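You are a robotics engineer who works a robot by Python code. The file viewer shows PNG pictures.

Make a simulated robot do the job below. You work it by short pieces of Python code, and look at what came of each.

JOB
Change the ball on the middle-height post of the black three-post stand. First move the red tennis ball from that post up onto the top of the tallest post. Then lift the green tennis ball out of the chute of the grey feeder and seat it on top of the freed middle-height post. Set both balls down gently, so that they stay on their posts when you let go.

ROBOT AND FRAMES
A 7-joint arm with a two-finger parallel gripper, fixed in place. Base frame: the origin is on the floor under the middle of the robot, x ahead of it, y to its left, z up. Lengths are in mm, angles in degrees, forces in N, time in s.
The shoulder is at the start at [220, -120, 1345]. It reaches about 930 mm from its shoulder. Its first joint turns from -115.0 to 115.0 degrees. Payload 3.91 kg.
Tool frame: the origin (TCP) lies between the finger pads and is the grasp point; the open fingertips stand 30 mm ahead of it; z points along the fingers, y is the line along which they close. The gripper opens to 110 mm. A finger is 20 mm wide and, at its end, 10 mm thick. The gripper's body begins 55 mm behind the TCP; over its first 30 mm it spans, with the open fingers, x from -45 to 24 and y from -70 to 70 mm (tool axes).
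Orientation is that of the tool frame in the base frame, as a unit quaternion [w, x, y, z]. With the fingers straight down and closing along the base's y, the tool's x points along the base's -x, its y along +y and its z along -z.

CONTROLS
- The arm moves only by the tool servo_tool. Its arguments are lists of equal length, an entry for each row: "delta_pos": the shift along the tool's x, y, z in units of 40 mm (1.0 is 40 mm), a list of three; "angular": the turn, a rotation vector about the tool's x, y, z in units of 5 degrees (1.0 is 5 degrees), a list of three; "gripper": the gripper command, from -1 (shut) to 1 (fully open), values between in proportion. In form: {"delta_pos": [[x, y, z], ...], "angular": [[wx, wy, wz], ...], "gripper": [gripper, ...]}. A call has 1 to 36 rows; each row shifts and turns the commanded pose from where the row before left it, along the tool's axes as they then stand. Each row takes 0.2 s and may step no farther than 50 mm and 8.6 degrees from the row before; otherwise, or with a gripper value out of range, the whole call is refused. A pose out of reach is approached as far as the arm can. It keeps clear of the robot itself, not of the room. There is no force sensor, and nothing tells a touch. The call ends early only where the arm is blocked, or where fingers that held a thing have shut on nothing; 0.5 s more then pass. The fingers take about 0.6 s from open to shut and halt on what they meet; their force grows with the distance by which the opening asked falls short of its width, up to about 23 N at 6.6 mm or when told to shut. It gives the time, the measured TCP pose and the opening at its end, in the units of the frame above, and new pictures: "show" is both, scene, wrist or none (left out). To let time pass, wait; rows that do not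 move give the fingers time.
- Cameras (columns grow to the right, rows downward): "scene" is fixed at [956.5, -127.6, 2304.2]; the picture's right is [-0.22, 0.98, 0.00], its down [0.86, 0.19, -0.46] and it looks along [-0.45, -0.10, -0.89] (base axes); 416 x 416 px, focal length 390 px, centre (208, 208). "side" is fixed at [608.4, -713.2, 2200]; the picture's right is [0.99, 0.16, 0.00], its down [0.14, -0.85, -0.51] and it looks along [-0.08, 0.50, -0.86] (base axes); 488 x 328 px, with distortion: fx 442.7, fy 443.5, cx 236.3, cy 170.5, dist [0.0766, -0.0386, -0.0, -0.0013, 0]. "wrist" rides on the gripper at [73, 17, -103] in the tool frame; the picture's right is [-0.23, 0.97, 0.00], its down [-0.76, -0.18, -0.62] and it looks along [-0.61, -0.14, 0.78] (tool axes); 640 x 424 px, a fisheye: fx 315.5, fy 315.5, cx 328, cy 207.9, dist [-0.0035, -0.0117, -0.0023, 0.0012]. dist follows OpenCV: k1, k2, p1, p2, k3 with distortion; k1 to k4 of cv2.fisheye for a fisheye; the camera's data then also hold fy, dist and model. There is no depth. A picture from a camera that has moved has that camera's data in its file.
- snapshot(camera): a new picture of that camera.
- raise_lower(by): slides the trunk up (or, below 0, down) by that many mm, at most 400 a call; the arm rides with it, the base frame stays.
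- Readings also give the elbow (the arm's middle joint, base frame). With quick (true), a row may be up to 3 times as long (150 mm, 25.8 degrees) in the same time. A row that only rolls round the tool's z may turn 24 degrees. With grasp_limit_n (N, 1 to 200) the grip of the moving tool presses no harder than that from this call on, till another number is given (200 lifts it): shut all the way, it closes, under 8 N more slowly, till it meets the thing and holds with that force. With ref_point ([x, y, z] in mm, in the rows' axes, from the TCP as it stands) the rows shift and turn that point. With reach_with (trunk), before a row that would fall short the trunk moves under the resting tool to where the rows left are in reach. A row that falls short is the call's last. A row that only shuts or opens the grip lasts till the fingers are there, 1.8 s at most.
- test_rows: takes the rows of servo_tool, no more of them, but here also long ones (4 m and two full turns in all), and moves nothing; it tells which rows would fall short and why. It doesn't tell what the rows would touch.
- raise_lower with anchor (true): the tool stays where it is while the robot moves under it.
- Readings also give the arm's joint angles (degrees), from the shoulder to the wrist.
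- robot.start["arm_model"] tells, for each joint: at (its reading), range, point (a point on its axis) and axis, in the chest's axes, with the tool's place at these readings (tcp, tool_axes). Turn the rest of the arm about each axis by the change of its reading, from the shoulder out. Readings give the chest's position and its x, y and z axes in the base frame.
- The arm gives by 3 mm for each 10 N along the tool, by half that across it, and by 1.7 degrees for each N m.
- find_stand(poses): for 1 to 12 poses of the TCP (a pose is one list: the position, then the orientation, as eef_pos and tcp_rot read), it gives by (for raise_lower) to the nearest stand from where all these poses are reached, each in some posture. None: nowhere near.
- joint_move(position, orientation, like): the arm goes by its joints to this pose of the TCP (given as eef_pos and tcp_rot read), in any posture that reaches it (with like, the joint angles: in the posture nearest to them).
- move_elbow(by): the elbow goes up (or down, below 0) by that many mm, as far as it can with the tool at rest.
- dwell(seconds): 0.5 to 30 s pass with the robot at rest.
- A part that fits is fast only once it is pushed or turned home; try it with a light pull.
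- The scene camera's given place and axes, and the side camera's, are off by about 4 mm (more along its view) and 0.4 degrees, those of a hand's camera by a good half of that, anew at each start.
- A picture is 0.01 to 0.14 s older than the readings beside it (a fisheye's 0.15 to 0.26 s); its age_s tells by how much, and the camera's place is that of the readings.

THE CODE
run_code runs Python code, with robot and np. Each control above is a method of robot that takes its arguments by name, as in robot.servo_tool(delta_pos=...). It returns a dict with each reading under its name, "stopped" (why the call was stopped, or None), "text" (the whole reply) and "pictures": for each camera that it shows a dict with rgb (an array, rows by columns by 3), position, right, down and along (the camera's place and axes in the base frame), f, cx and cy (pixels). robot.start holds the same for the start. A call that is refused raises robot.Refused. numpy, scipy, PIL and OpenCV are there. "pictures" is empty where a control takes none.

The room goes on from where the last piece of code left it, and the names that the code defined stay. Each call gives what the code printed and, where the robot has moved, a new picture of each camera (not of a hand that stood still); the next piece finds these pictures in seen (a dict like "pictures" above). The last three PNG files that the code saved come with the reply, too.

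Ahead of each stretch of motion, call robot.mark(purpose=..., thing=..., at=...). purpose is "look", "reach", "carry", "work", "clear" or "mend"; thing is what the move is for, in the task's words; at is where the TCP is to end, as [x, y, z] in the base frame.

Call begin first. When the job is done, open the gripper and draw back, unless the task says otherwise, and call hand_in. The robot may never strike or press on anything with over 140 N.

Request:
begin()

```text
The code runs in /workdir/runs/start0.
t: 0.0
eef_pos: [476.5, -288.0, 1675.7]
tcp_rot: [-0.001, 0.0, 1.0, 0.0]
gripper_width: 110.0
joint angles: [35.6, -5.6, 2.1, 75.5, 0.2, 110.1, -33.5]
elbow: [223.6, -120.4, 1728.2]
trunk travel left (down, up): [-920.0, 70.0]
chest position: [221.5, -0.9, 1344.8]
chest axes: [[1.0, -0.0002, -0.0006], [0.0002, 1.0, 0.0006], [0.0006, -0.0006, 1.0]]
at 0 s; pictures: scene, wrist, side
```

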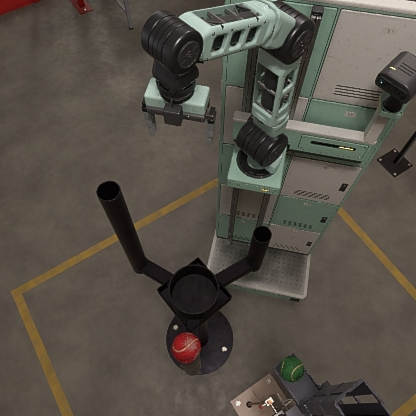

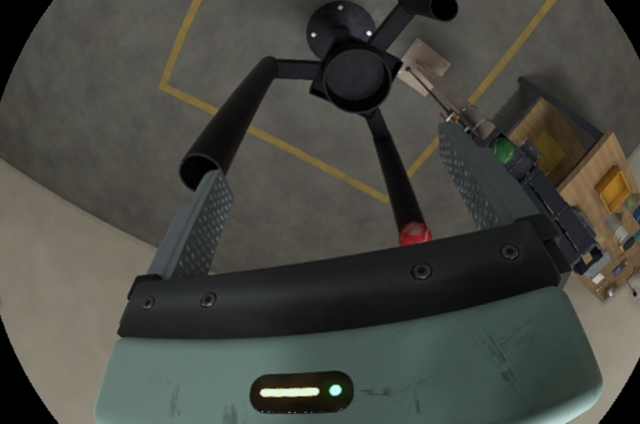

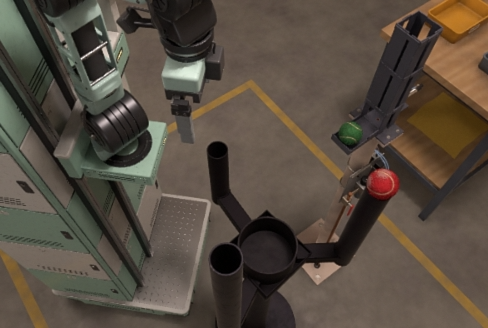

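```python
import cv2, json
from PIL import Image
S=robot.start
print(S.keys())
print(S['arm_model'])
for k,v in S['pictures'].items():
    print(k,{a:(b if a!='rgb' else b.shape) for a,b in v.items()})
def up(rgb,box,s,name):
    x0,y0,x1,y1=box
    im=cv2.resize(rgb[y0:y1,x0:x1],None,fx=s,fy=s,interpolation=cv2.INTER_CUBIC)
    Image.fromarray(im).save(name)
P=S['pictures']
up(P['scene']['rgb'],(0,0,416,416),3,'a.png')
up(P['side']['rgb'],(0,0,488,328),3,'b.png')
up(P['wrist']['rgb'],(0,0,640,424),2,'c.png')
```

```text
dict_keys(['stopped', 'text', 't', 'eef_pos', 'tcp_rot', 'gripper_width', 'joint angles', 'elbow', 'trunk travel left (down, up)', 'chest position', 'chest axes', 'pictures', 'arm_model'])
{'at': [35.6, -5.63, 2.11, 75.51, 0.2, 110.11, -33.47], 'range': [[-112.0, 112.0], [-18.0, 155.0], [-147.0, 147.0], [2.0, 147.0], [-164.0, 164.0], [-115.0, 115.0], [-172.0, 172.0]], 'point': [[-0.8, -119.2, -99.6], [-0.8, -119.1, 0.4], [-10.0, -112.5, 114.3], [0.1, -118.0, 383.9], [74.0, -166.6, 456.9], [254.3, -285.6, 536.3], [254.3, -285.7, 466.3]], 'axis': [[0.0006, -0.0006, -1.0], [0.5822, 0.8131, -0.0002], [-0.0804, 0.0578, 0.9951], [0.5521, 0.8338, -0.0038], [0.7834, -0.5171, 0.3448], [0.551, 0.8345, -0.0005], [0.0006, -0.0009, -1.0]], 'slides': [False, False, False, False, False, False, False], 'tcp': [254.4, -285.8, 331.3], 'tool_axes': [[-1.0, -0.0005, -0.0006], [-0.0005, 1.0, -0.0009], [0.0006, -0.0009, -1.0]]}
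scene {'position': array([ 956.5, -127.6, 2304.2]), 'right': array([-0.2196,  0.9756,  0.    ]), 'down': array([ 0.8646,  0.1946, -0.4633]), 'along': array([-0.452 , -0.1017, -0.8862]), 'f': 389.5, 'cx': 208.0, 'cy': 208.0, 'age_s': 0.077, 'rgb': (416, 416, 3)}
wrist {'position': array([ 402.9, -269.9, 1777.6]), 'right': array([0.2259, 0.9741, 0.0016]), 'down': array([ 0.7608, -0.1775,  0.6243]), 'along': array([ 0.6084, -0.1398, -0.7812]), 'f': 315.5, 'cx': 328.0, 'cy': 207.9, 'fy': 315.5, 'dist': array([-0.0035, -0.0117, -0.0023,  0.0012]), 'model': 'fisheye', 'age_s': 0.189, 'rgb': (424, 640, 3)}
side {'position': array([ 608.4, -713.2, 2200. ]), 'right': array([0.9874, 0.1583, 0.    ]), 'down': array([ 0.1361, -0.8486, -0.5112]), 'along': array([-0.0809,  0.5047, -0.8595]), 'f': 442.7, 'cx': 236.3, 'cy': 170.5, 'fy': 443.5, 'dist': array([ 0.0766, -0.0386, -0.    , -0.0013,  0.    ]), 'model': 'radial', 'age_s': 0.061, 'rgb': (328, 488, 3)}
at 0 s; pictures: a.png, b.png, c.png
```

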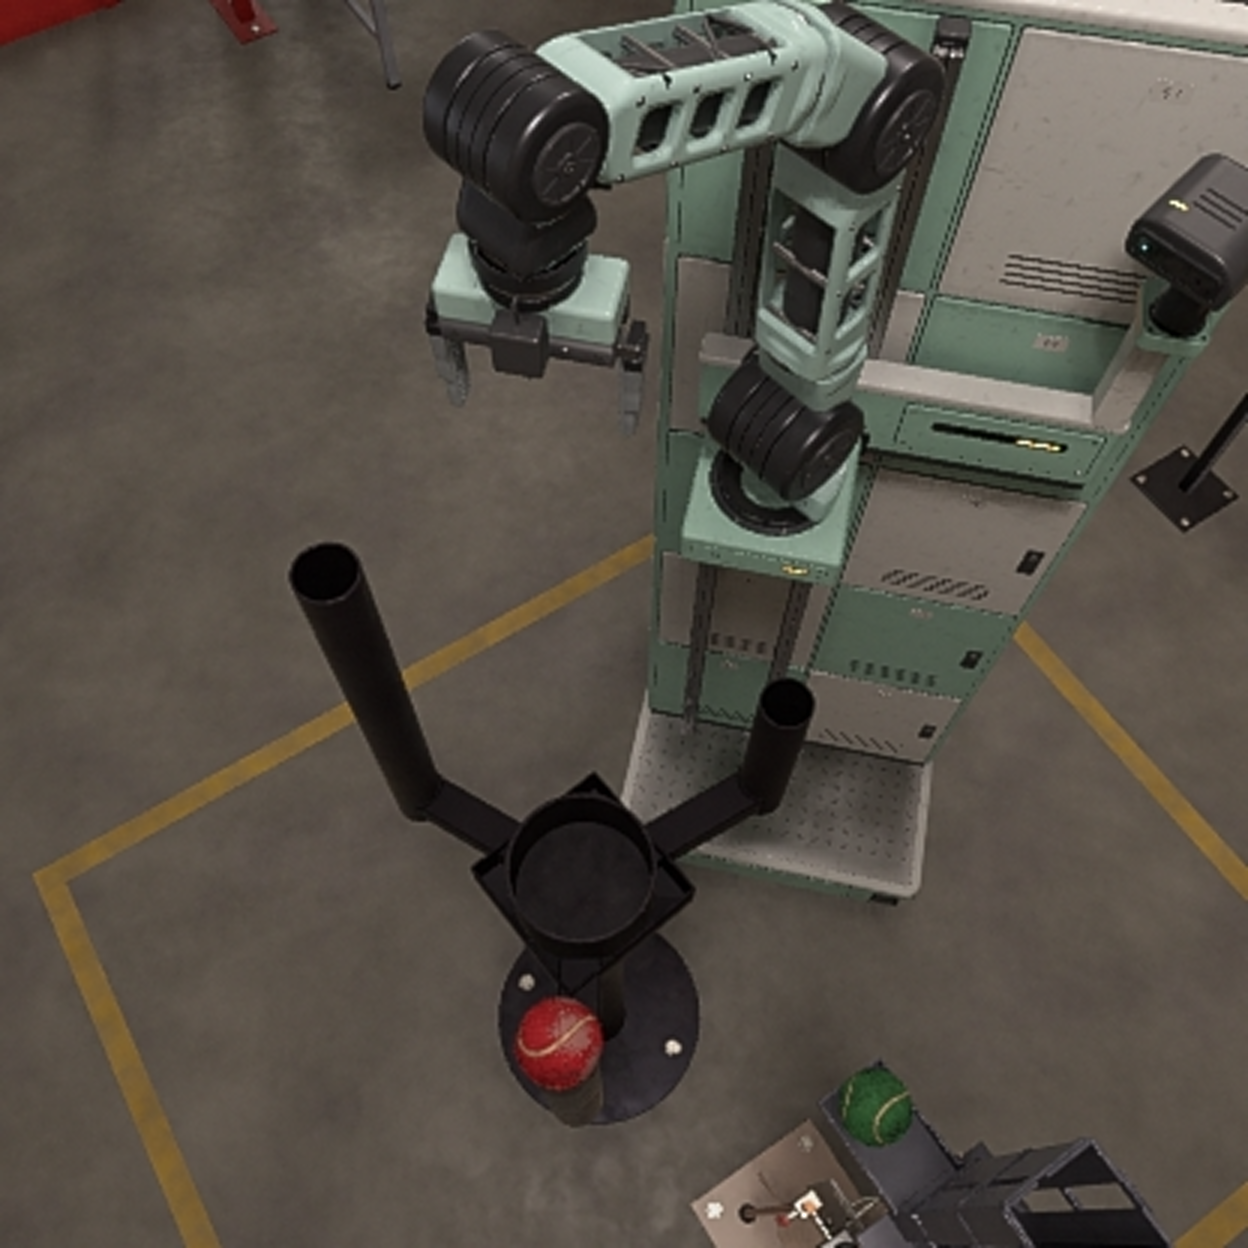

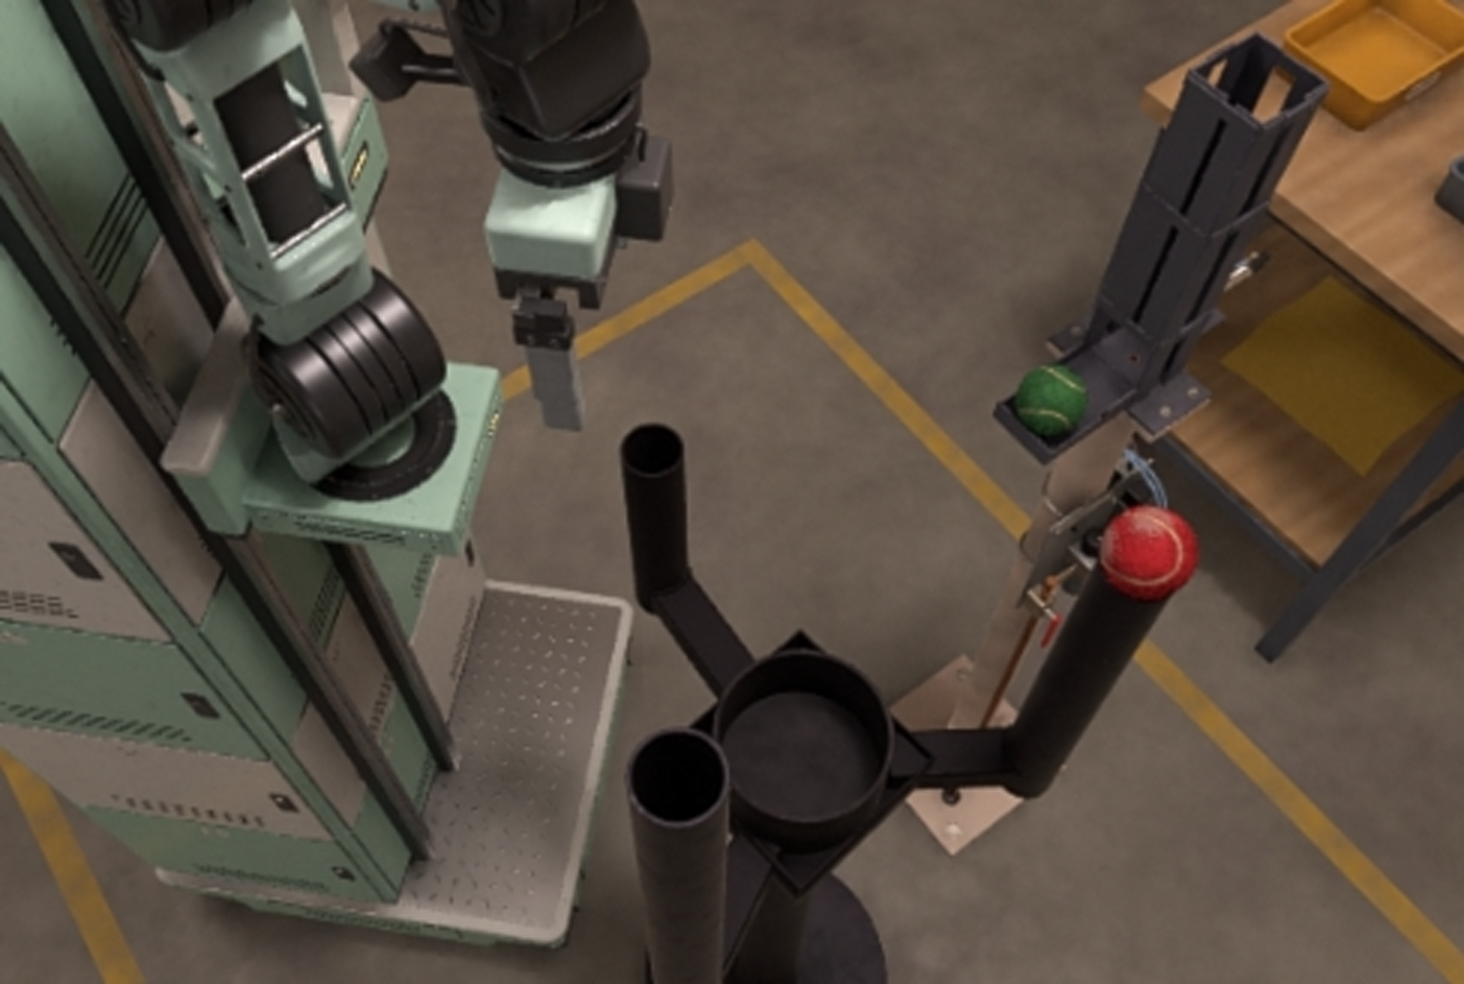

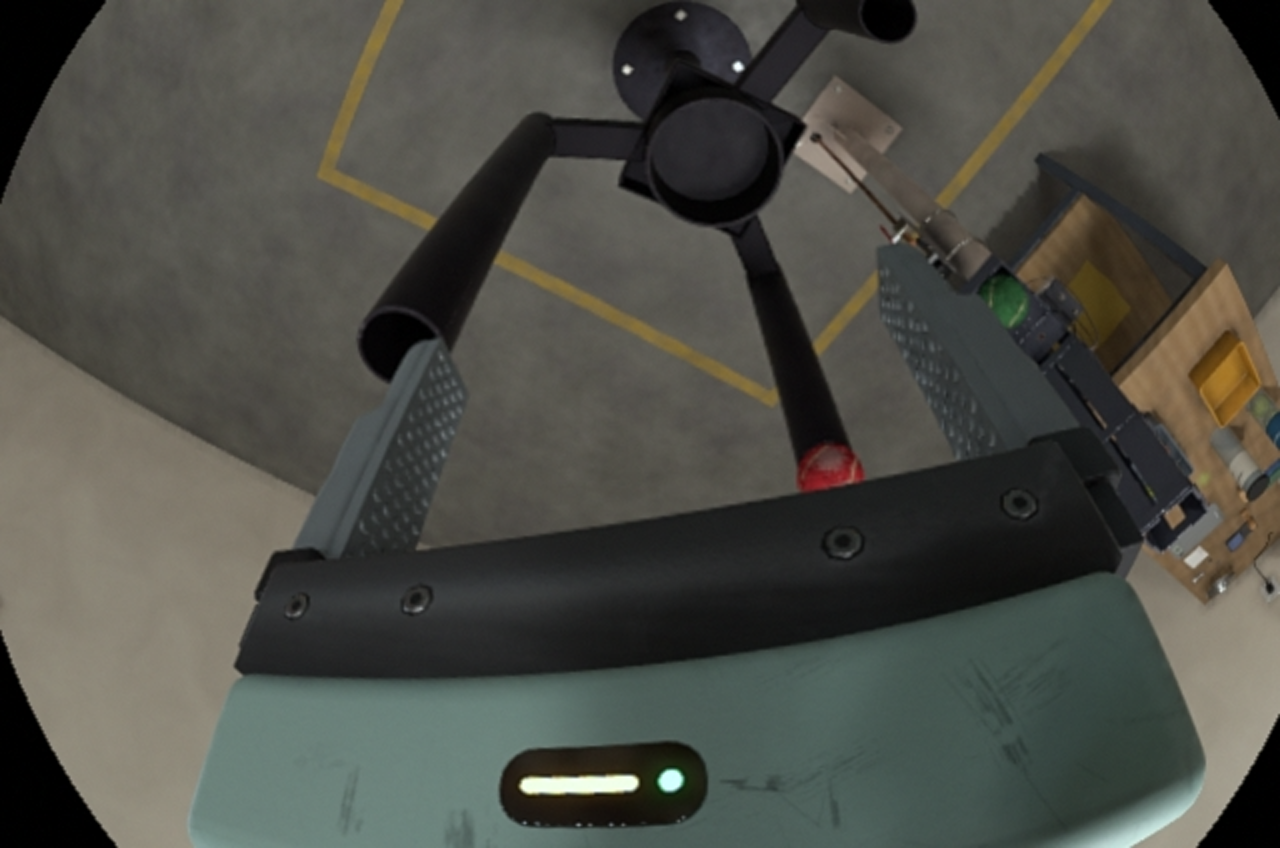

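```python
from scipy.spatial.transform import Rotation as Rot
from scipy.optimize import least_squares
def camR(c):
    M=np.array([c['right'],c['down'],c['along']],float).T
    U,_,Vt=np.linalg.svd(M); return U@Vt
def proj(c,X):
    X=np.atleast_2d(np.array(X,float))
    p=(X-c['position'])@camR(c)
    m=c.get('model'); fy=c.get('fy',c['f'])
    if m=='fisheye':
        r=np.hypot(p[:,0],p[:,1]); th=np.arctan2(r,p[:,2]); k=c['dist']
        td=th*(1+k[0]*th**2+k[1]*th**4+k[2]*th**6+k[3]*th**8)
        x=p[:,0]/np.maximum(r,1e-9)*td; y=p[:,1]/np.maximum(r,1e-9)*td
    else:
        x=p[:,0]/p[:,2]; y=p[:,1]/p[:,2]
        if m=='radial':
            k1,k2,p1,p2,k3=c['dist']; r2=x*x+y*y; g=1+k1*r2+k2*r2**2+k3*r2**3
            x,y=x*g+2*p1*x*y+p2*(r2+2*x*x), y*g+p1*(r2+2*y*y)+2*p2*x*y
    return np.c_[c['f']*x+c['cx'],fy*y+c['cy']]
def ray(c,uv):
    uv=np.atleast_2d(np.array(uv,float)); m=c.get('model'); fy=c.get('fy',c['f'])
    x=(uv[:,0]-c['cx'])/c['f']; y=(uv[:,1]-c['cy'])/fy
    if m=='fisheye':
        td=np.hypot(x,y); th=td.copy(); k=c['dist']
        for i in range(30): th=td/(1+k[0]*th**2+k[1]*th**4+k[2]*th**6+k[3]*th**8)
        d=np.c_[x/np.maximum(td,1e-9)*np.sin(th),y/np.maximum(td,1e-9)*np.sin(th),np.cos(th)]
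    else:
        if m=='radial':
            K=np.array([[c['f'],0,c['cx']],[0,fy,c['cy']],[0,0,1]])
            q=cv2.undistortPoints(uv.reshape(-1,1,2),K,np.array(c['dist'])).reshape(-1,2); x,y=q[:,0],q[:,1]
        d=np.c_[x,y,np.ones_like(x)]; d/=np.linalg.norm(d,axis=1)[:,None]
    return d@camR(c).T
def tri(obs):
    A=np.zeros((3,3));b=np.zeros(3)
    for c,uv in obs:
        d=ray(c,uv)[0];M=np.eye(3)-np.outer(d,d);A+=M;b+=M@c['position']
    X=np.linalg.solve(A,b)
    return X.round(1),[ (proj(c,X)[0]-uv).round(1) for c,uv in obs]
sc,sd,wr=P['scene'],P['side'],P['wrist']
print('red',tri([(sc,(186.3,347.5)),(sd,(383,184)),(wr,(415,236))]))
print('green',tri([(sc,(292,369)),(sd,(350.3,133.3)),(wr,(502,151))]))
print('tall',tri([(sc,(108.3,190.6)),(sd,(226.3,259)),(wr,(201,173))]))
print('low',tri([(sc,(262.3,234)),(sd,(217.6,150)),(wr,(444,9))]))
acc={k:[P[k]['rgb'].astype(float)] for k in P}
for i in range(6):
    for k in P:
        r=robot.snapshot(camera=k)
        acc[k].append(r['pictures'][k]['rgb'].astype(float))
print(r['text'])
avg0={k:np.mean(v,0) for k,v in acc.items()}
print({k:np.std(v,0).mean() for k,v in acc.items()})
def crop(rgb,cx,cy,h,s=12,g=0.6):
    im=np.array(rgb,float)
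    im=cv2.copyMakeBorder(im,100,100,100,100,cv2.BORDER_CONSTANT)
    im=im[cy-h+100:cy+h+100,cx-h+100:cx+h+100]
    im=cv2.resize(im,None,fx=s,fy=s,interpolation=cv2.INTER_CUBIC)
    return (255*(np.clip(im,0,255)/255)**g).astype(np.uint8)
Image.fromarray(np.vstack([np.hstack([crop(avg0['scene'],*p,25,10) for p in [(186,347),(292,369),(108,191)]]),np.hstack([crop(avg0['side'],*p,25,10) for p in [(383,184),(350,133),(226,259)]])])).save('a.png')
Image.fromarray(np.hstack([crop(avg0['scene'],310,370,60,6),crop(avg0['side'],375,115,60,6)])).save('b.png')
```

```text
red (array([ 841.9, -202. , 1355.2]), [array([1.2, 1.6]), array([-2.9,  0.3]), array([-1.1,  2.3])])
green (array([ 808.8,   73. , 1159.8]), [array([-0.2,  1.2]), array([-1.6, -0.6]), array([-0.4,  0.6])])
tall (array([ 549.2, -463.4, 1481.8]), [array([1.8, 2.4]), array([-1.2, -1.1]), array([-5.5,  1.7])])
low (array([ 454.1,  -73.4, 1211. ]), [array([-0.9,  1. ]), array([-0.4, -1.4]), array([-0.6, -0.9])])
taken
{'scene': np.float64(0.6789729651441475), 'wrist': np.float64(3.119858605060803), 'side': np.float64(0.6899563295890244)}
at 0 s; pictures: a.png, b.png
```

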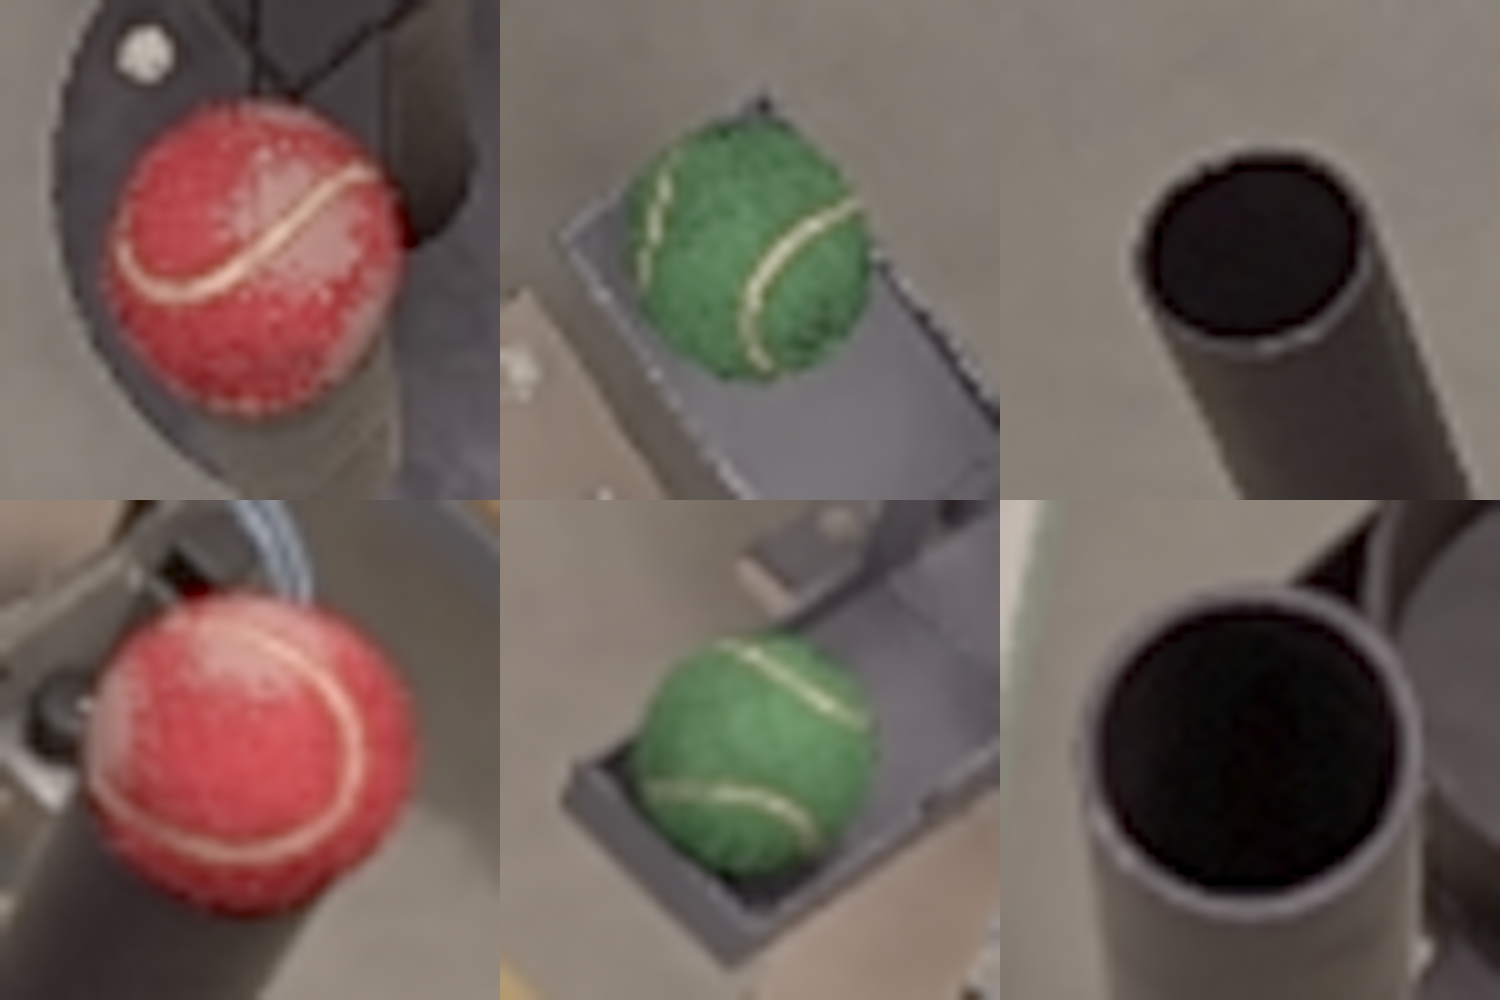

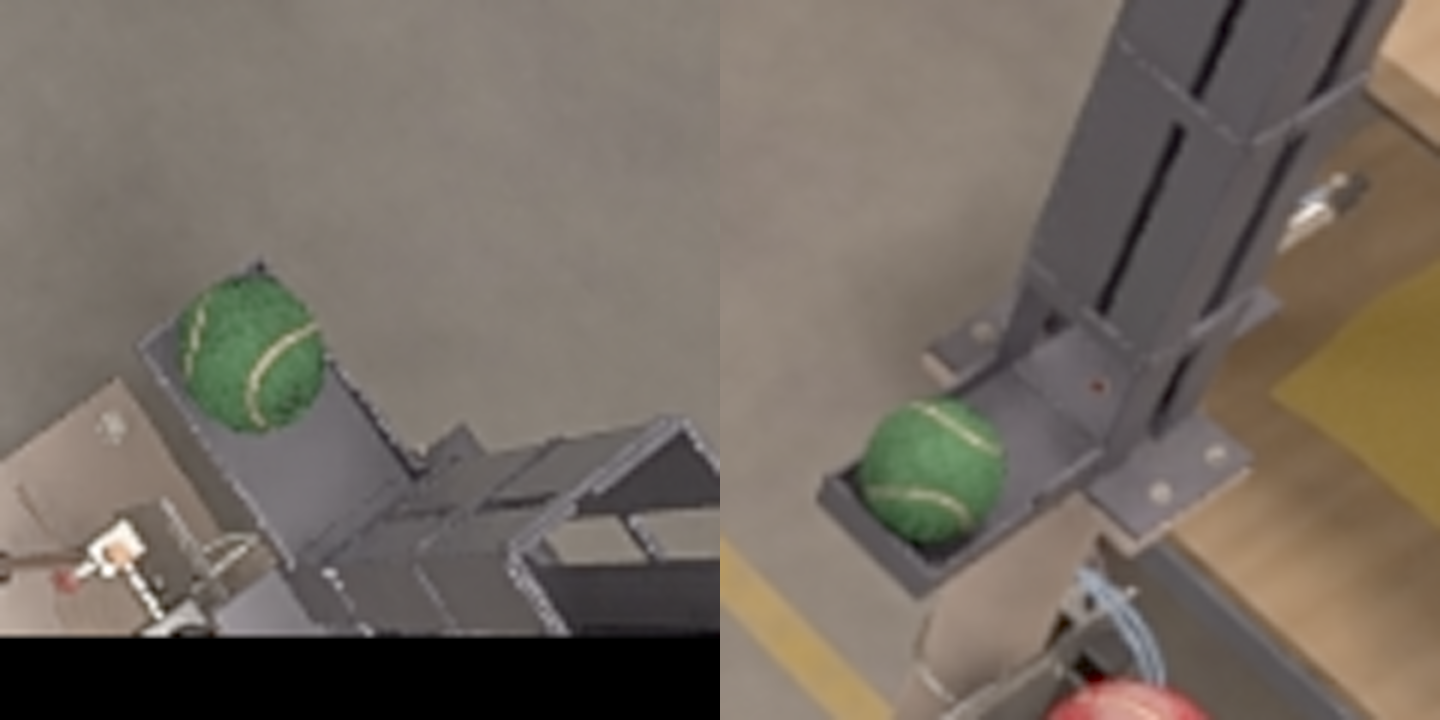

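```python
def gcrop(rgb,cx,cy,h,s,g=0.6,step=5,pts=None,lab=True):
    im=crop(rgb,cx,cy,h,s,g).copy()
    for v in range(cx-h,cx+h):
        if v%step==0:
            x=(v-cx+h)*s; cv2.line(im,(x,0),(x,8),(0,255,255),1)
            if v%(2*step)==0: cv2.putText(im,str(v),(x-12,22),0,0.4,(0,255,255),1)
    for v in range(cy-h,cy+h):
        if v%step==0:
            y=(v-cy+h)*s; cv2.line(im,(0,y),(8,y),(0,255,255),1)
            if v%(2*step)==0: cv2.putText(im,str(v),(10,y+4),0,0.4,(0,255,255),1)
    if pts is not None:
        for p in pts:
            cv2.circle(im,(int(round((p[0]-cx+h)*s-.5)),int(round((p[1]-cy+h)*s-.5))),1,(0,255,255),-1)
    return im
def sheet(rgb,ps,h,s,name,n=4,**k):
    ims=[gcrop(rgb,*p,h,s,**k) for p in ps]
    while len(ims)%n: ims.append(np.zeros_like(ims[0]))
    Image.fromarray(np.vstack([np.hstack(ims[i:i+n]) for i in range(0,len(ims),n)])).save(name)
sheet(avg0['scene'],[(152,125),(210,135),(20,292),(262,234),(175,327),(224,349),(268,381),(240,403),(362,385),(335,402),(160,290),(228,296)],20,10,'a.png')
sheet(avg0['side'],[(187,135),(250,85),(218,150),(320,225),(318,272),(420,15),(400,27),(430,35),(267,215),(305,252),(266,292),(423,215)],20,10,'b.png')
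sheet(avg0['wrist'],[(165,87),(385,198),(444,10),(314,35),(369,33),(340,10),(419,45),(412,72),(502,151),(415,236),(200,173),(590,260)],20,10,'c.png')
```

```text
at 0 s; pictures: a.png, b.png, c.png
```

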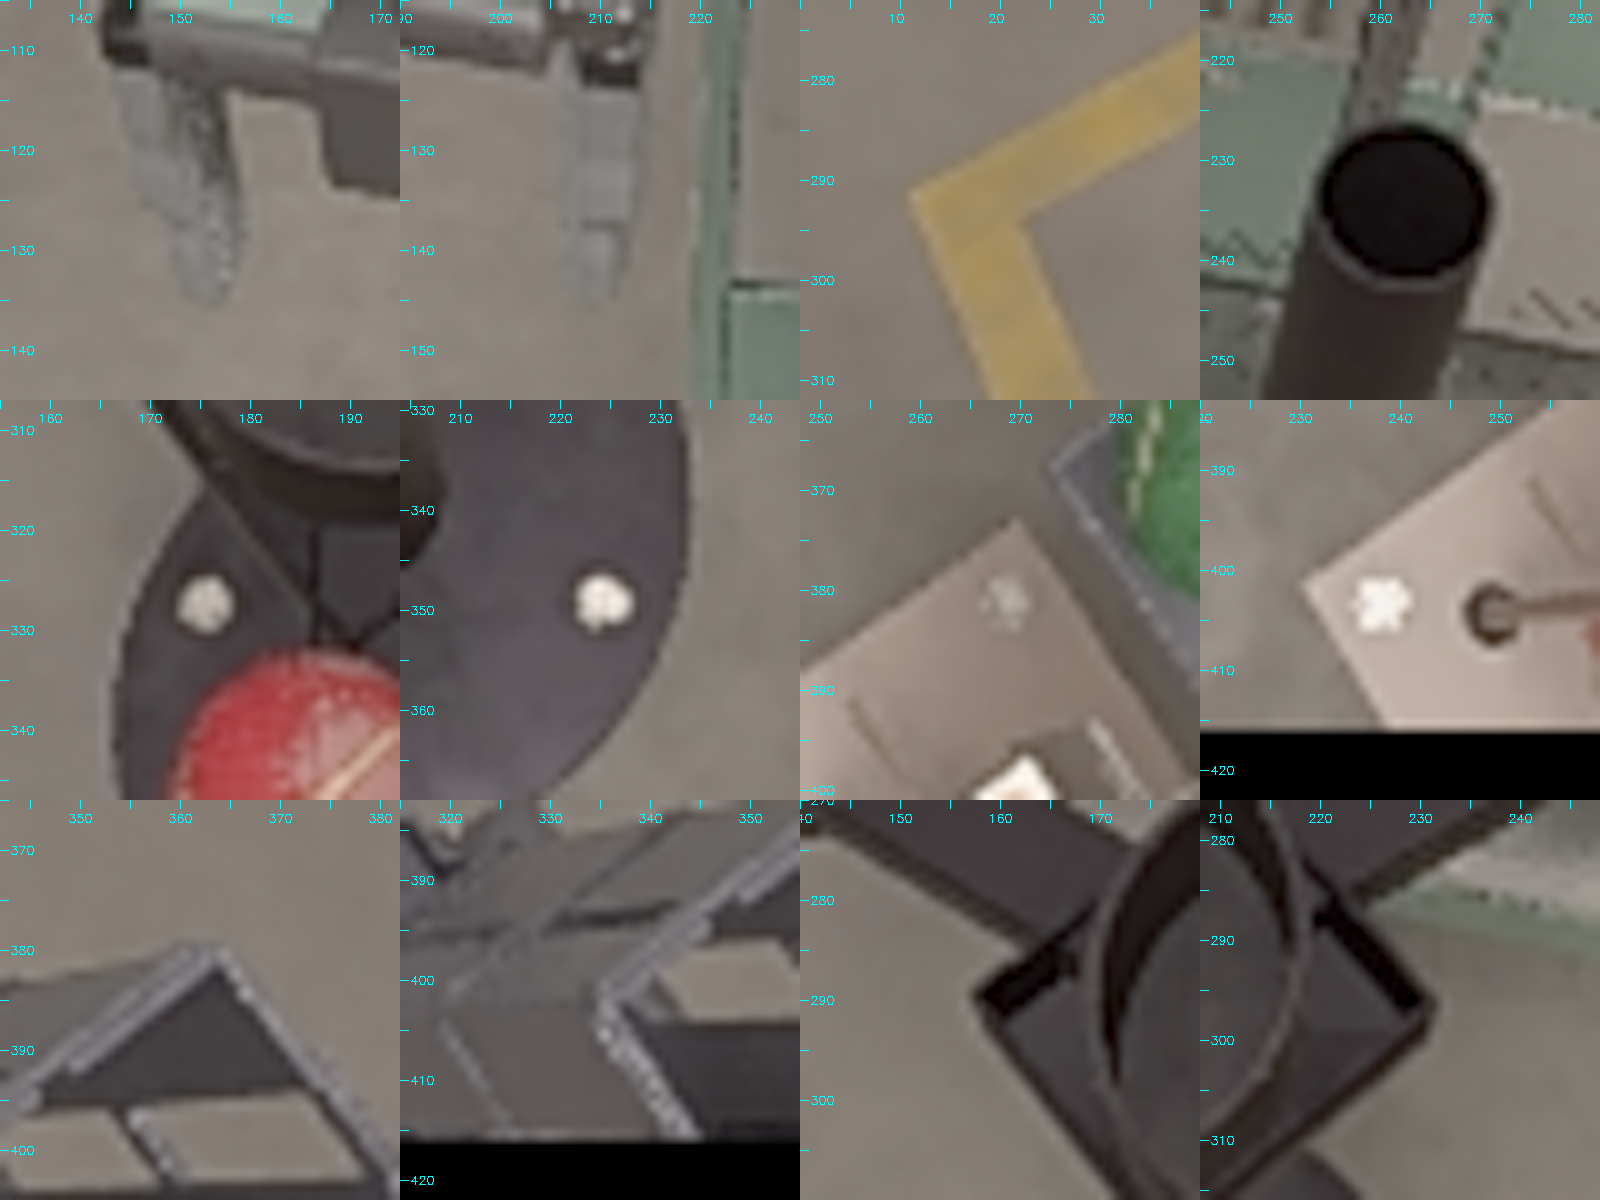

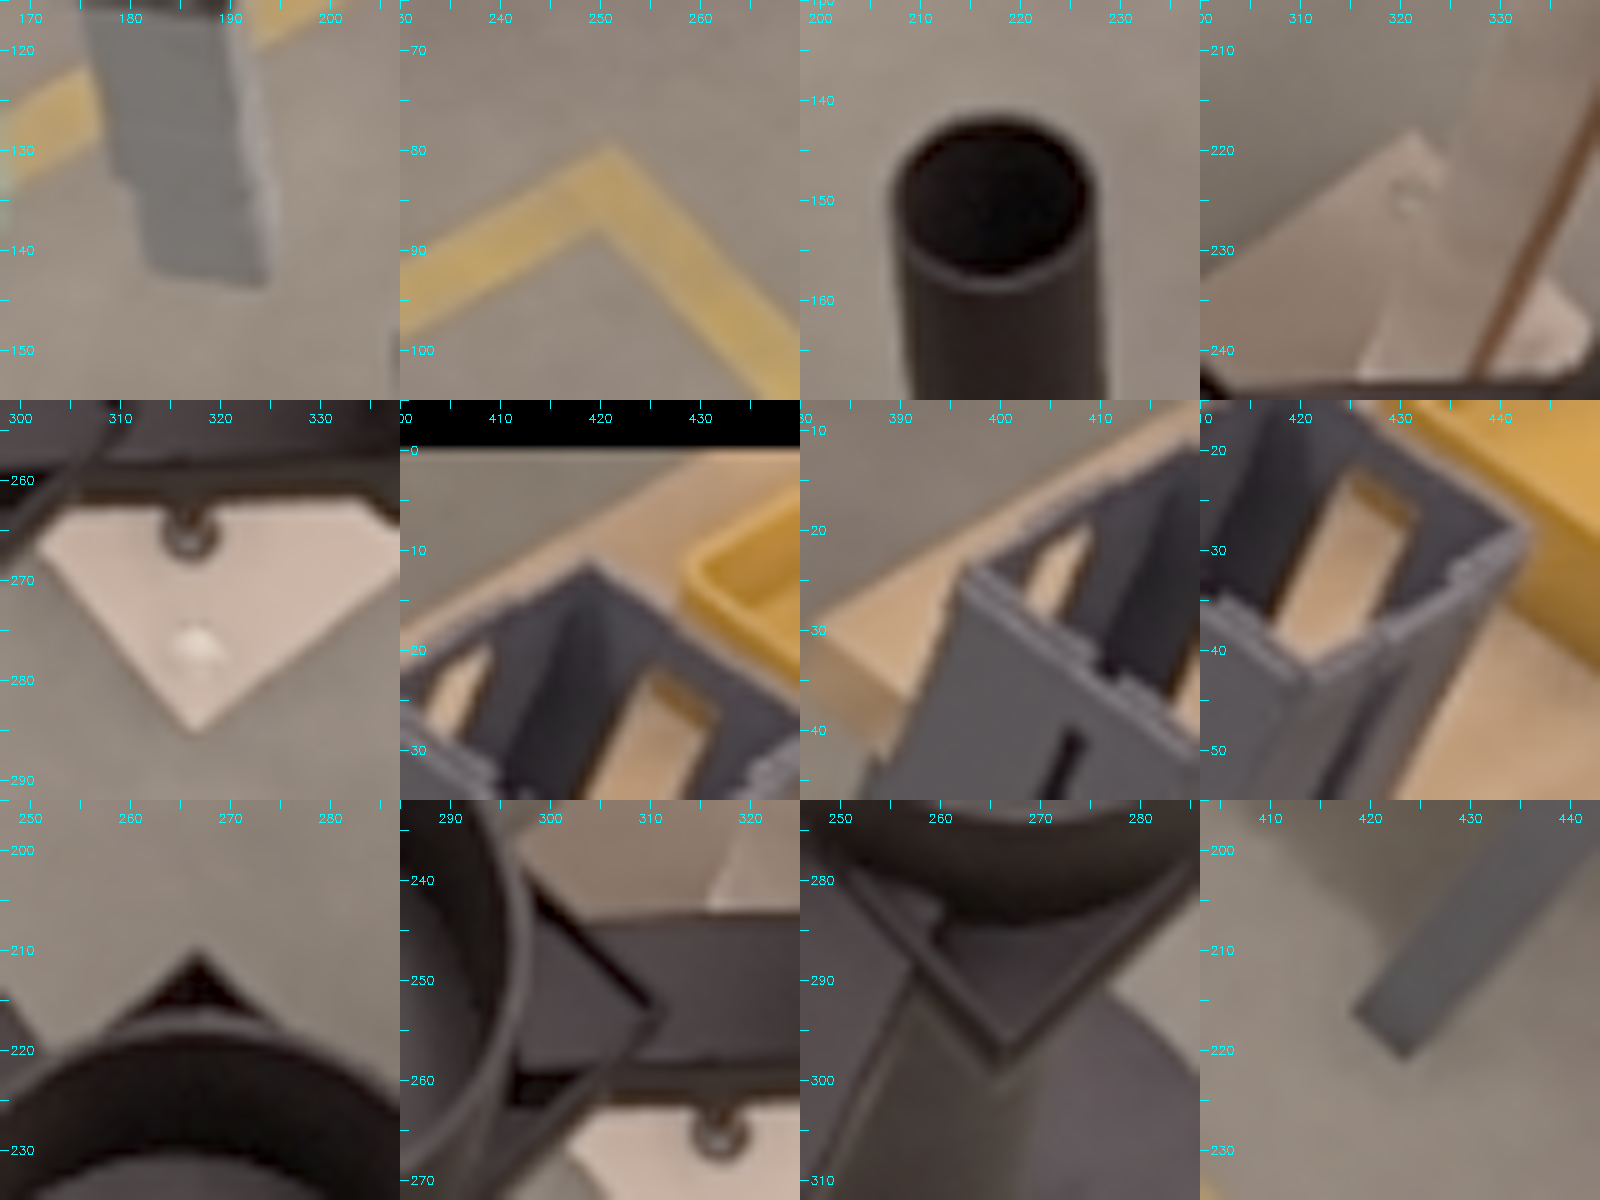

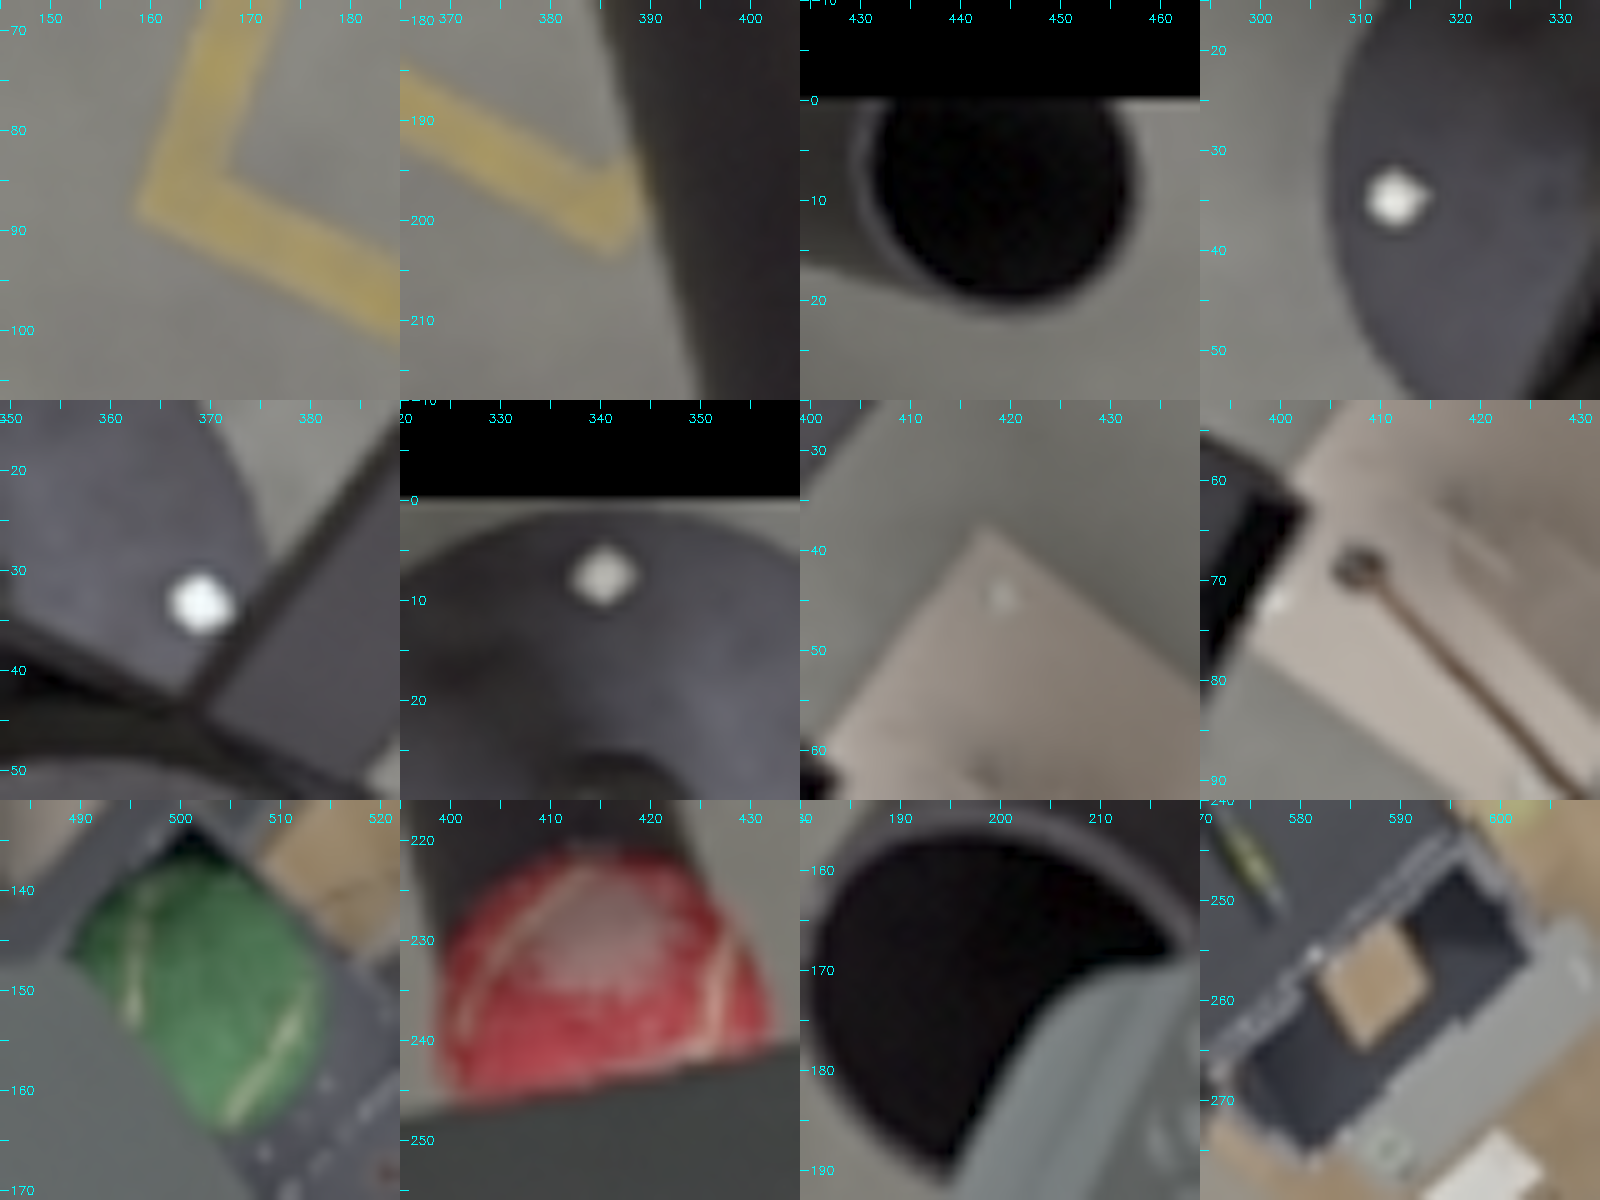

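```python
from scipy.ndimage import map_coordinates
def adj(c,p):
    # p: shift (cam axes, mm), rotvec (cam axes, deg)
    R=camR(c); R2=R@Rot.from_rotvec(np.radians(p[3:6])).as_matrix()
    d=dict(c); d['position']=np.array(c['position'])+R@p[:3]; d['right'],d['down'],d['along']=R2.T
    return d
def edge(img,c0,r0,r1,angs,sign=-1,minmag=0):
    out=[]
    rs=np.arange(r0,r1,0.1)
    for a in np.radians(angs):
        x=c0[0]+rs*np.cos(a); y=c0[1]+rs*np.sin(a)
        v=map_coordinates(img,[y-.5,x-.5],order=3,mode='nearest')
        g=np.gradient(v)*sign*10
        g=np.convolve(g,np.ones(9)/9,'same')
        i=np.argmax(g)
        if g[i]>minmag and 3<i<len(rs)-4: out.append((x[i],y[i]))
    return np.array(out)
redn=lambda im: im[...,0]-im[...,1]
grn=lambda im: im[...,1]-0.5*(im[...,0]+im[...,2])
gray=lambda im: im.mean(2)
A=np.arange(0,360,10)
sph={'red':[('scene',edge(redn(avg0['scene']),(186.3,347.8),12.5,18,A,minmag=8)),('side',edge(redn(avg0['side']),(383,184.4),14,19,A,minmag=8)),('w0',edge(redn(avg0['wrist']),(415.3,238),13.5,20,np.arange(165,365,10),minmag=6))],
 'green':[('scene',edge(grn(avg0['scene']),(291.8,369.1),10.5,15.5,A,minmag=4)),('side',edge(grn(avg0['side']),(350.6,133.5),10,15,A,minmag=4)),('w0',edge(grn(avg0['wrist']),(502,150.5),9,16,np.arange(-150,95,10),minmag=3))]}
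# inner rim outlines (dark inside)
lg=lambda im: np.sqrt(gray(im))
rim={'tall':[('scene',edge(lg(avg0['scene']),(108.4,190.6),7,12.5,np.arange(0,140,10),+1)),('side',edge(lg(avg0['side']),(226.1,259.2),12,17,A,+1)),('w0',edge(lg(avg0['wrist']),(201,175),14,23,np.arange(110,335,10),+1))]}
ims=[]
for n,c,h in [('red',[(186,347),(383,184),(415,236)],25),('green',[(292,369),(350,133),(502,151)],25),('tall',[(108,191),(226,259),(201,173)],25)]:
    L=(sph if n in sph else rim)[n]
    ims.append(np.hstack([gcrop(avg0[k if k!='w0' else 'wrist'],*cc,h,8,pts=e) for (k,e),cc in zip(L,c)]))
Image.fromarray(np.vstack(ims)).save('a.png')
pts={
'tapeo':dict(scene=(10.8,291.5),w0=(158,88.5)),
'tapei':dict(scene=(22,294.3),w0=(167.5,84.8)),
'bolt1':dict(scene=(175.5,327.3),w0=(313.6,34.8)),
'bolt2':dict(scene=(224.3,349.1),w0=(369.0,33.4)),
'fc1':dict(scene=(269.6,372.7),side=(321,217.7),w0=(417.5,37.3)),
'fb1':dict(scene=(268.5,381),side=(320.8,224.8),w0=(419,44.5)),
'fc2':dict(scene=(230,401.3),side=(317.5,285.5)),
'fb2':dict(scene=(238.2,403.3),side=(317.8,277),w0=(399,72.3)),
'pipe':dict(scene=(249.2,404.3),side=(317,265.3),w0=(407.7,68.9)),
'low':dict(scene=(262.3,234.6),side=(217.4,150.2),w0=(443.7,7.5)),
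'tw1':dict(scene=(362.8,379),side=(395.3,23.8),w0=(596.5,241.5)),
'tw2':dict(scene=(334,402),side=(421,43.3),w0=(569.5,267.5)),
'tr1':dict(scene=(231.5,296.5),side=(266.8,209.8),w0=(403,62.5)),
'tr2':dict(scene=(157.2,289.3),side=(266.3,297.3),w0=(309,93)),
'ch1':dict(scene=(273.0,367.8),side=(349.7,151.0)),
'ch2':dict(scene=(293.3,353.8),side=(332.7,134.5)),
}
zprior={'tapeo':(0,1),'tapei':(0,1),'fc1':(8,6),'fc2':(8,6)}
cams={'scene':sc,'side':sd,'w0':wr}
init={'red':[842,-202,1355,33.5],'green':[809,73,1160,33.5],'tall':[549,-463,1482,26]}
known=[] # (cam, X, uv, sigma)
def BA(verbose=True):
    ws=[k for k in cams if k[0]=='w']
    names=list(pts); objs=list(sph)+list(rim)
    x0=np.r_[np.zeros(18+6*len(ws)),np.concatenate([tri([(cams[k],uv) for k,uv in pts[n].items()])[0] for n in names]),np.concatenate([init[o] for o in objs])]
    def unpack(x):
        C={'scene':adj(sc,x[:6]),'side':adj(sd,x[6:12])}
        for i,k in enumerate(ws): C[k]=adj(cams[k],x[12:18]+x[18+6*i:24+6*i])
        o=18+6*len(ws)
        X={n:x[o+3*i:o+3*i+3] for i,n in enumerate(names)}; o+=3*len(names)
        for i,n in enumerate(objs): X[n]=x[o+4*i:o+4*i+4]
        return C,X
    def res(x,det=False):
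        C,X=unpack(x); r={}
        s=np.array([3,3,5,.3,.3,.3])
        r['prior']=np.r_[x[:6]/s,x[6:12]/s,x[12:18]/(s*.55),x[18:18+6*len(ws)]/np.tile([.5,.5,.5,.1,.1,.1],len(ws))]
        for n in names:
            r[n]=np.concatenate([(proj(C[k],X[n])[0]-uv)/.5 for k,uv in pts[n].items()])
            if n in zprior: r[n+'z']=np.array([(X[n][2]-zprior[n][0])/zprior[n][1]])
        for n in sph:
            for k,e in sph[n]:
                d=ray(C[k],e); v=X[n][:3]-C[k]['position']; L=np.linalg.norm(v)
                r[n+k]=(np.arccos(d@v/L)-np.arcsin(X[n][3]/L))*C[k]['f']/(0.8+ (60/L)*3)
        for n in rim:
            for k,e in rim[n]:
                d=ray(C[k],e); t=(X[n][2]-C[k]['position'][2])/d[:,2]; q=C[k]['position']+d*t[:,None]
                r[n+k]=(np.linalg.norm(q[:,:2]-X[n][:2],axis=1)-X[n][3])/t*C[k]['f']/1.2
        for i,(k,Xk,uv,sg) in enumerate(known): r['kn%d'%i]=(proj(C[k],Xk)[0]-uv)/sg
        return r if det else np.concatenate(list(r.values()))
    s=least_squares(res,x0,loss='soft_l1',x_scale='jac')
    C,X=unpack(s.x)
    cov=np.linalg.inv(s.jac.T@s.jac); _,SX=unpack(np.sqrt(np.diag(cov)))
    if verbose:
        print('cam',s.x[:18].reshape(3,6).round(2))
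        print({k:round(float(np.sqrt(np.mean(v**2))),2) for k,v in res(s.x,True).items()})
        for n in X: print(n,X[n].round(1),SX[n].round(1))
    return C,X,s.x
C,X,xs=BA()
def Rq(q): return Rot.from_quat([q[1],q[2],q[3],q[0]]).as_matrix()
p0=np.array(S['eef_pos']);R0=Rq(S['tcp_rot'])
tips=np.array([[x,y,30] for y in(-65,-55,55,65) for x in (-10,10)])@R0.T+p0
Image.fromarray(np.hstack([gcrop(avg0['scene'],152,125,20,10,pts=proj(C['scene'],tips)),gcrop(avg0['scene'],210,135,20,10,pts=proj(C['scene'],tips)),gcrop(avg0['side'],187,135,20,10,pts=proj(C['side'],tips))])).save('b.png')
Image.fromarray(np.hstack([gcrop(avg0['wrist'],215,190,40,8,pts=proj(C['w0'],tips)),gcrop(avg0['wrist'],450,140,40,8,pts=proj(C['w0'],tips))])).save('c.png')
```

```text
cam [[ 2.08  1.44  0.33 -0.5   0.13  0.13]
 [ 1.72 -0.49  4.6  -0.09 -0.05 -0.06]
 [-1.41  0.02 -2.25  0.01 -0.01  0.09]]
{'prior': 0.54, 'tapeo': 0.3, 'tapeoz': 0.03, 'tapei': 0.31, 'tapeiz': 0.02, 'bolt1': 0.12, 'bolt2': 0.08, 'fc1': 36.85, 'fc1z': 0.41, 'fb1': 21.56, 'fc2': 0.32, 'fc2z': 0.15, 'fb2': 0.93, 'pipe': 0.25, 'low': 0.4, 'tw1': 0.76, 'tw2': 0.82, 'tr1': 0.43, 'tr2': 0.77, 'ch1': 0.28, 'ch2': 0.52, 'redscene': 0.49, 'redside': 0.3, 'redw0': 0.49, 'greenscene': 0.26, 'greenside': 0.26, 'greenw0': 0.42, 'tallscene': 0.15, 'tallside': 0.11, 'tallw0': 0.49}
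tapeo [  609.  -1409.2    -0. ] [6.8 7.6 1. ]
tapei [  611.  -1334.9    -0. ] [6.7 7.4 1. ]
bolt1 [ 599.  -392.6    7.9] [ 6.1  6.  17.5]
bolt2 [654.5 -97.4   7.7] [ 6.1  5.9 16.8]
fc1 [720.9 169.2  10.4] [6.5 6.3 6.4]
fb1 [790.3 126.2 339. ] [ 15.2  22.1 166.5]
fc2 [904.5 -17.    7.1] [6.2 6.  5.8]
fb2 [904.7  27.1  10.6] [ 6.4  6.3 16.4]
pipe [896.3  84.5   8.2] [ 6.3  6.3 13.2]
low [ 453.4  -63.8 1186.2] [3.2 3.3 4.4]
tw1 [ 842.5  162.1 1471.8] [3.1 3.5 3.1]
tw2 [ 896.8  107.4 1474.2] [3.2 3.2 3. ]
tr1 [ 607.9 -118.8  973.8] [3.6 3.5 5.3]
tr2 [ 639.8 -376.6  970.8] [3.6 3.4 5.4]
ch1 [ 820.3   33.  1123.9] [3.6 3.7 4.9]
ch2 [ 770.1   85.  1121.5] [3.6 3.9 5.4]
red [ 847.4 -200.1 1352.3   33.2] [3.  2.7 2.7 0.3]
green [ 815.9   80.5 1146.    33. ] [3.5 3.4 3.6 0.3]
tall [ 551.9 -462.6 1477.7   25.7] [2.4 2.5 2.4 0.3]
at 0 s; pictures: a.png, b.png, c.png
```

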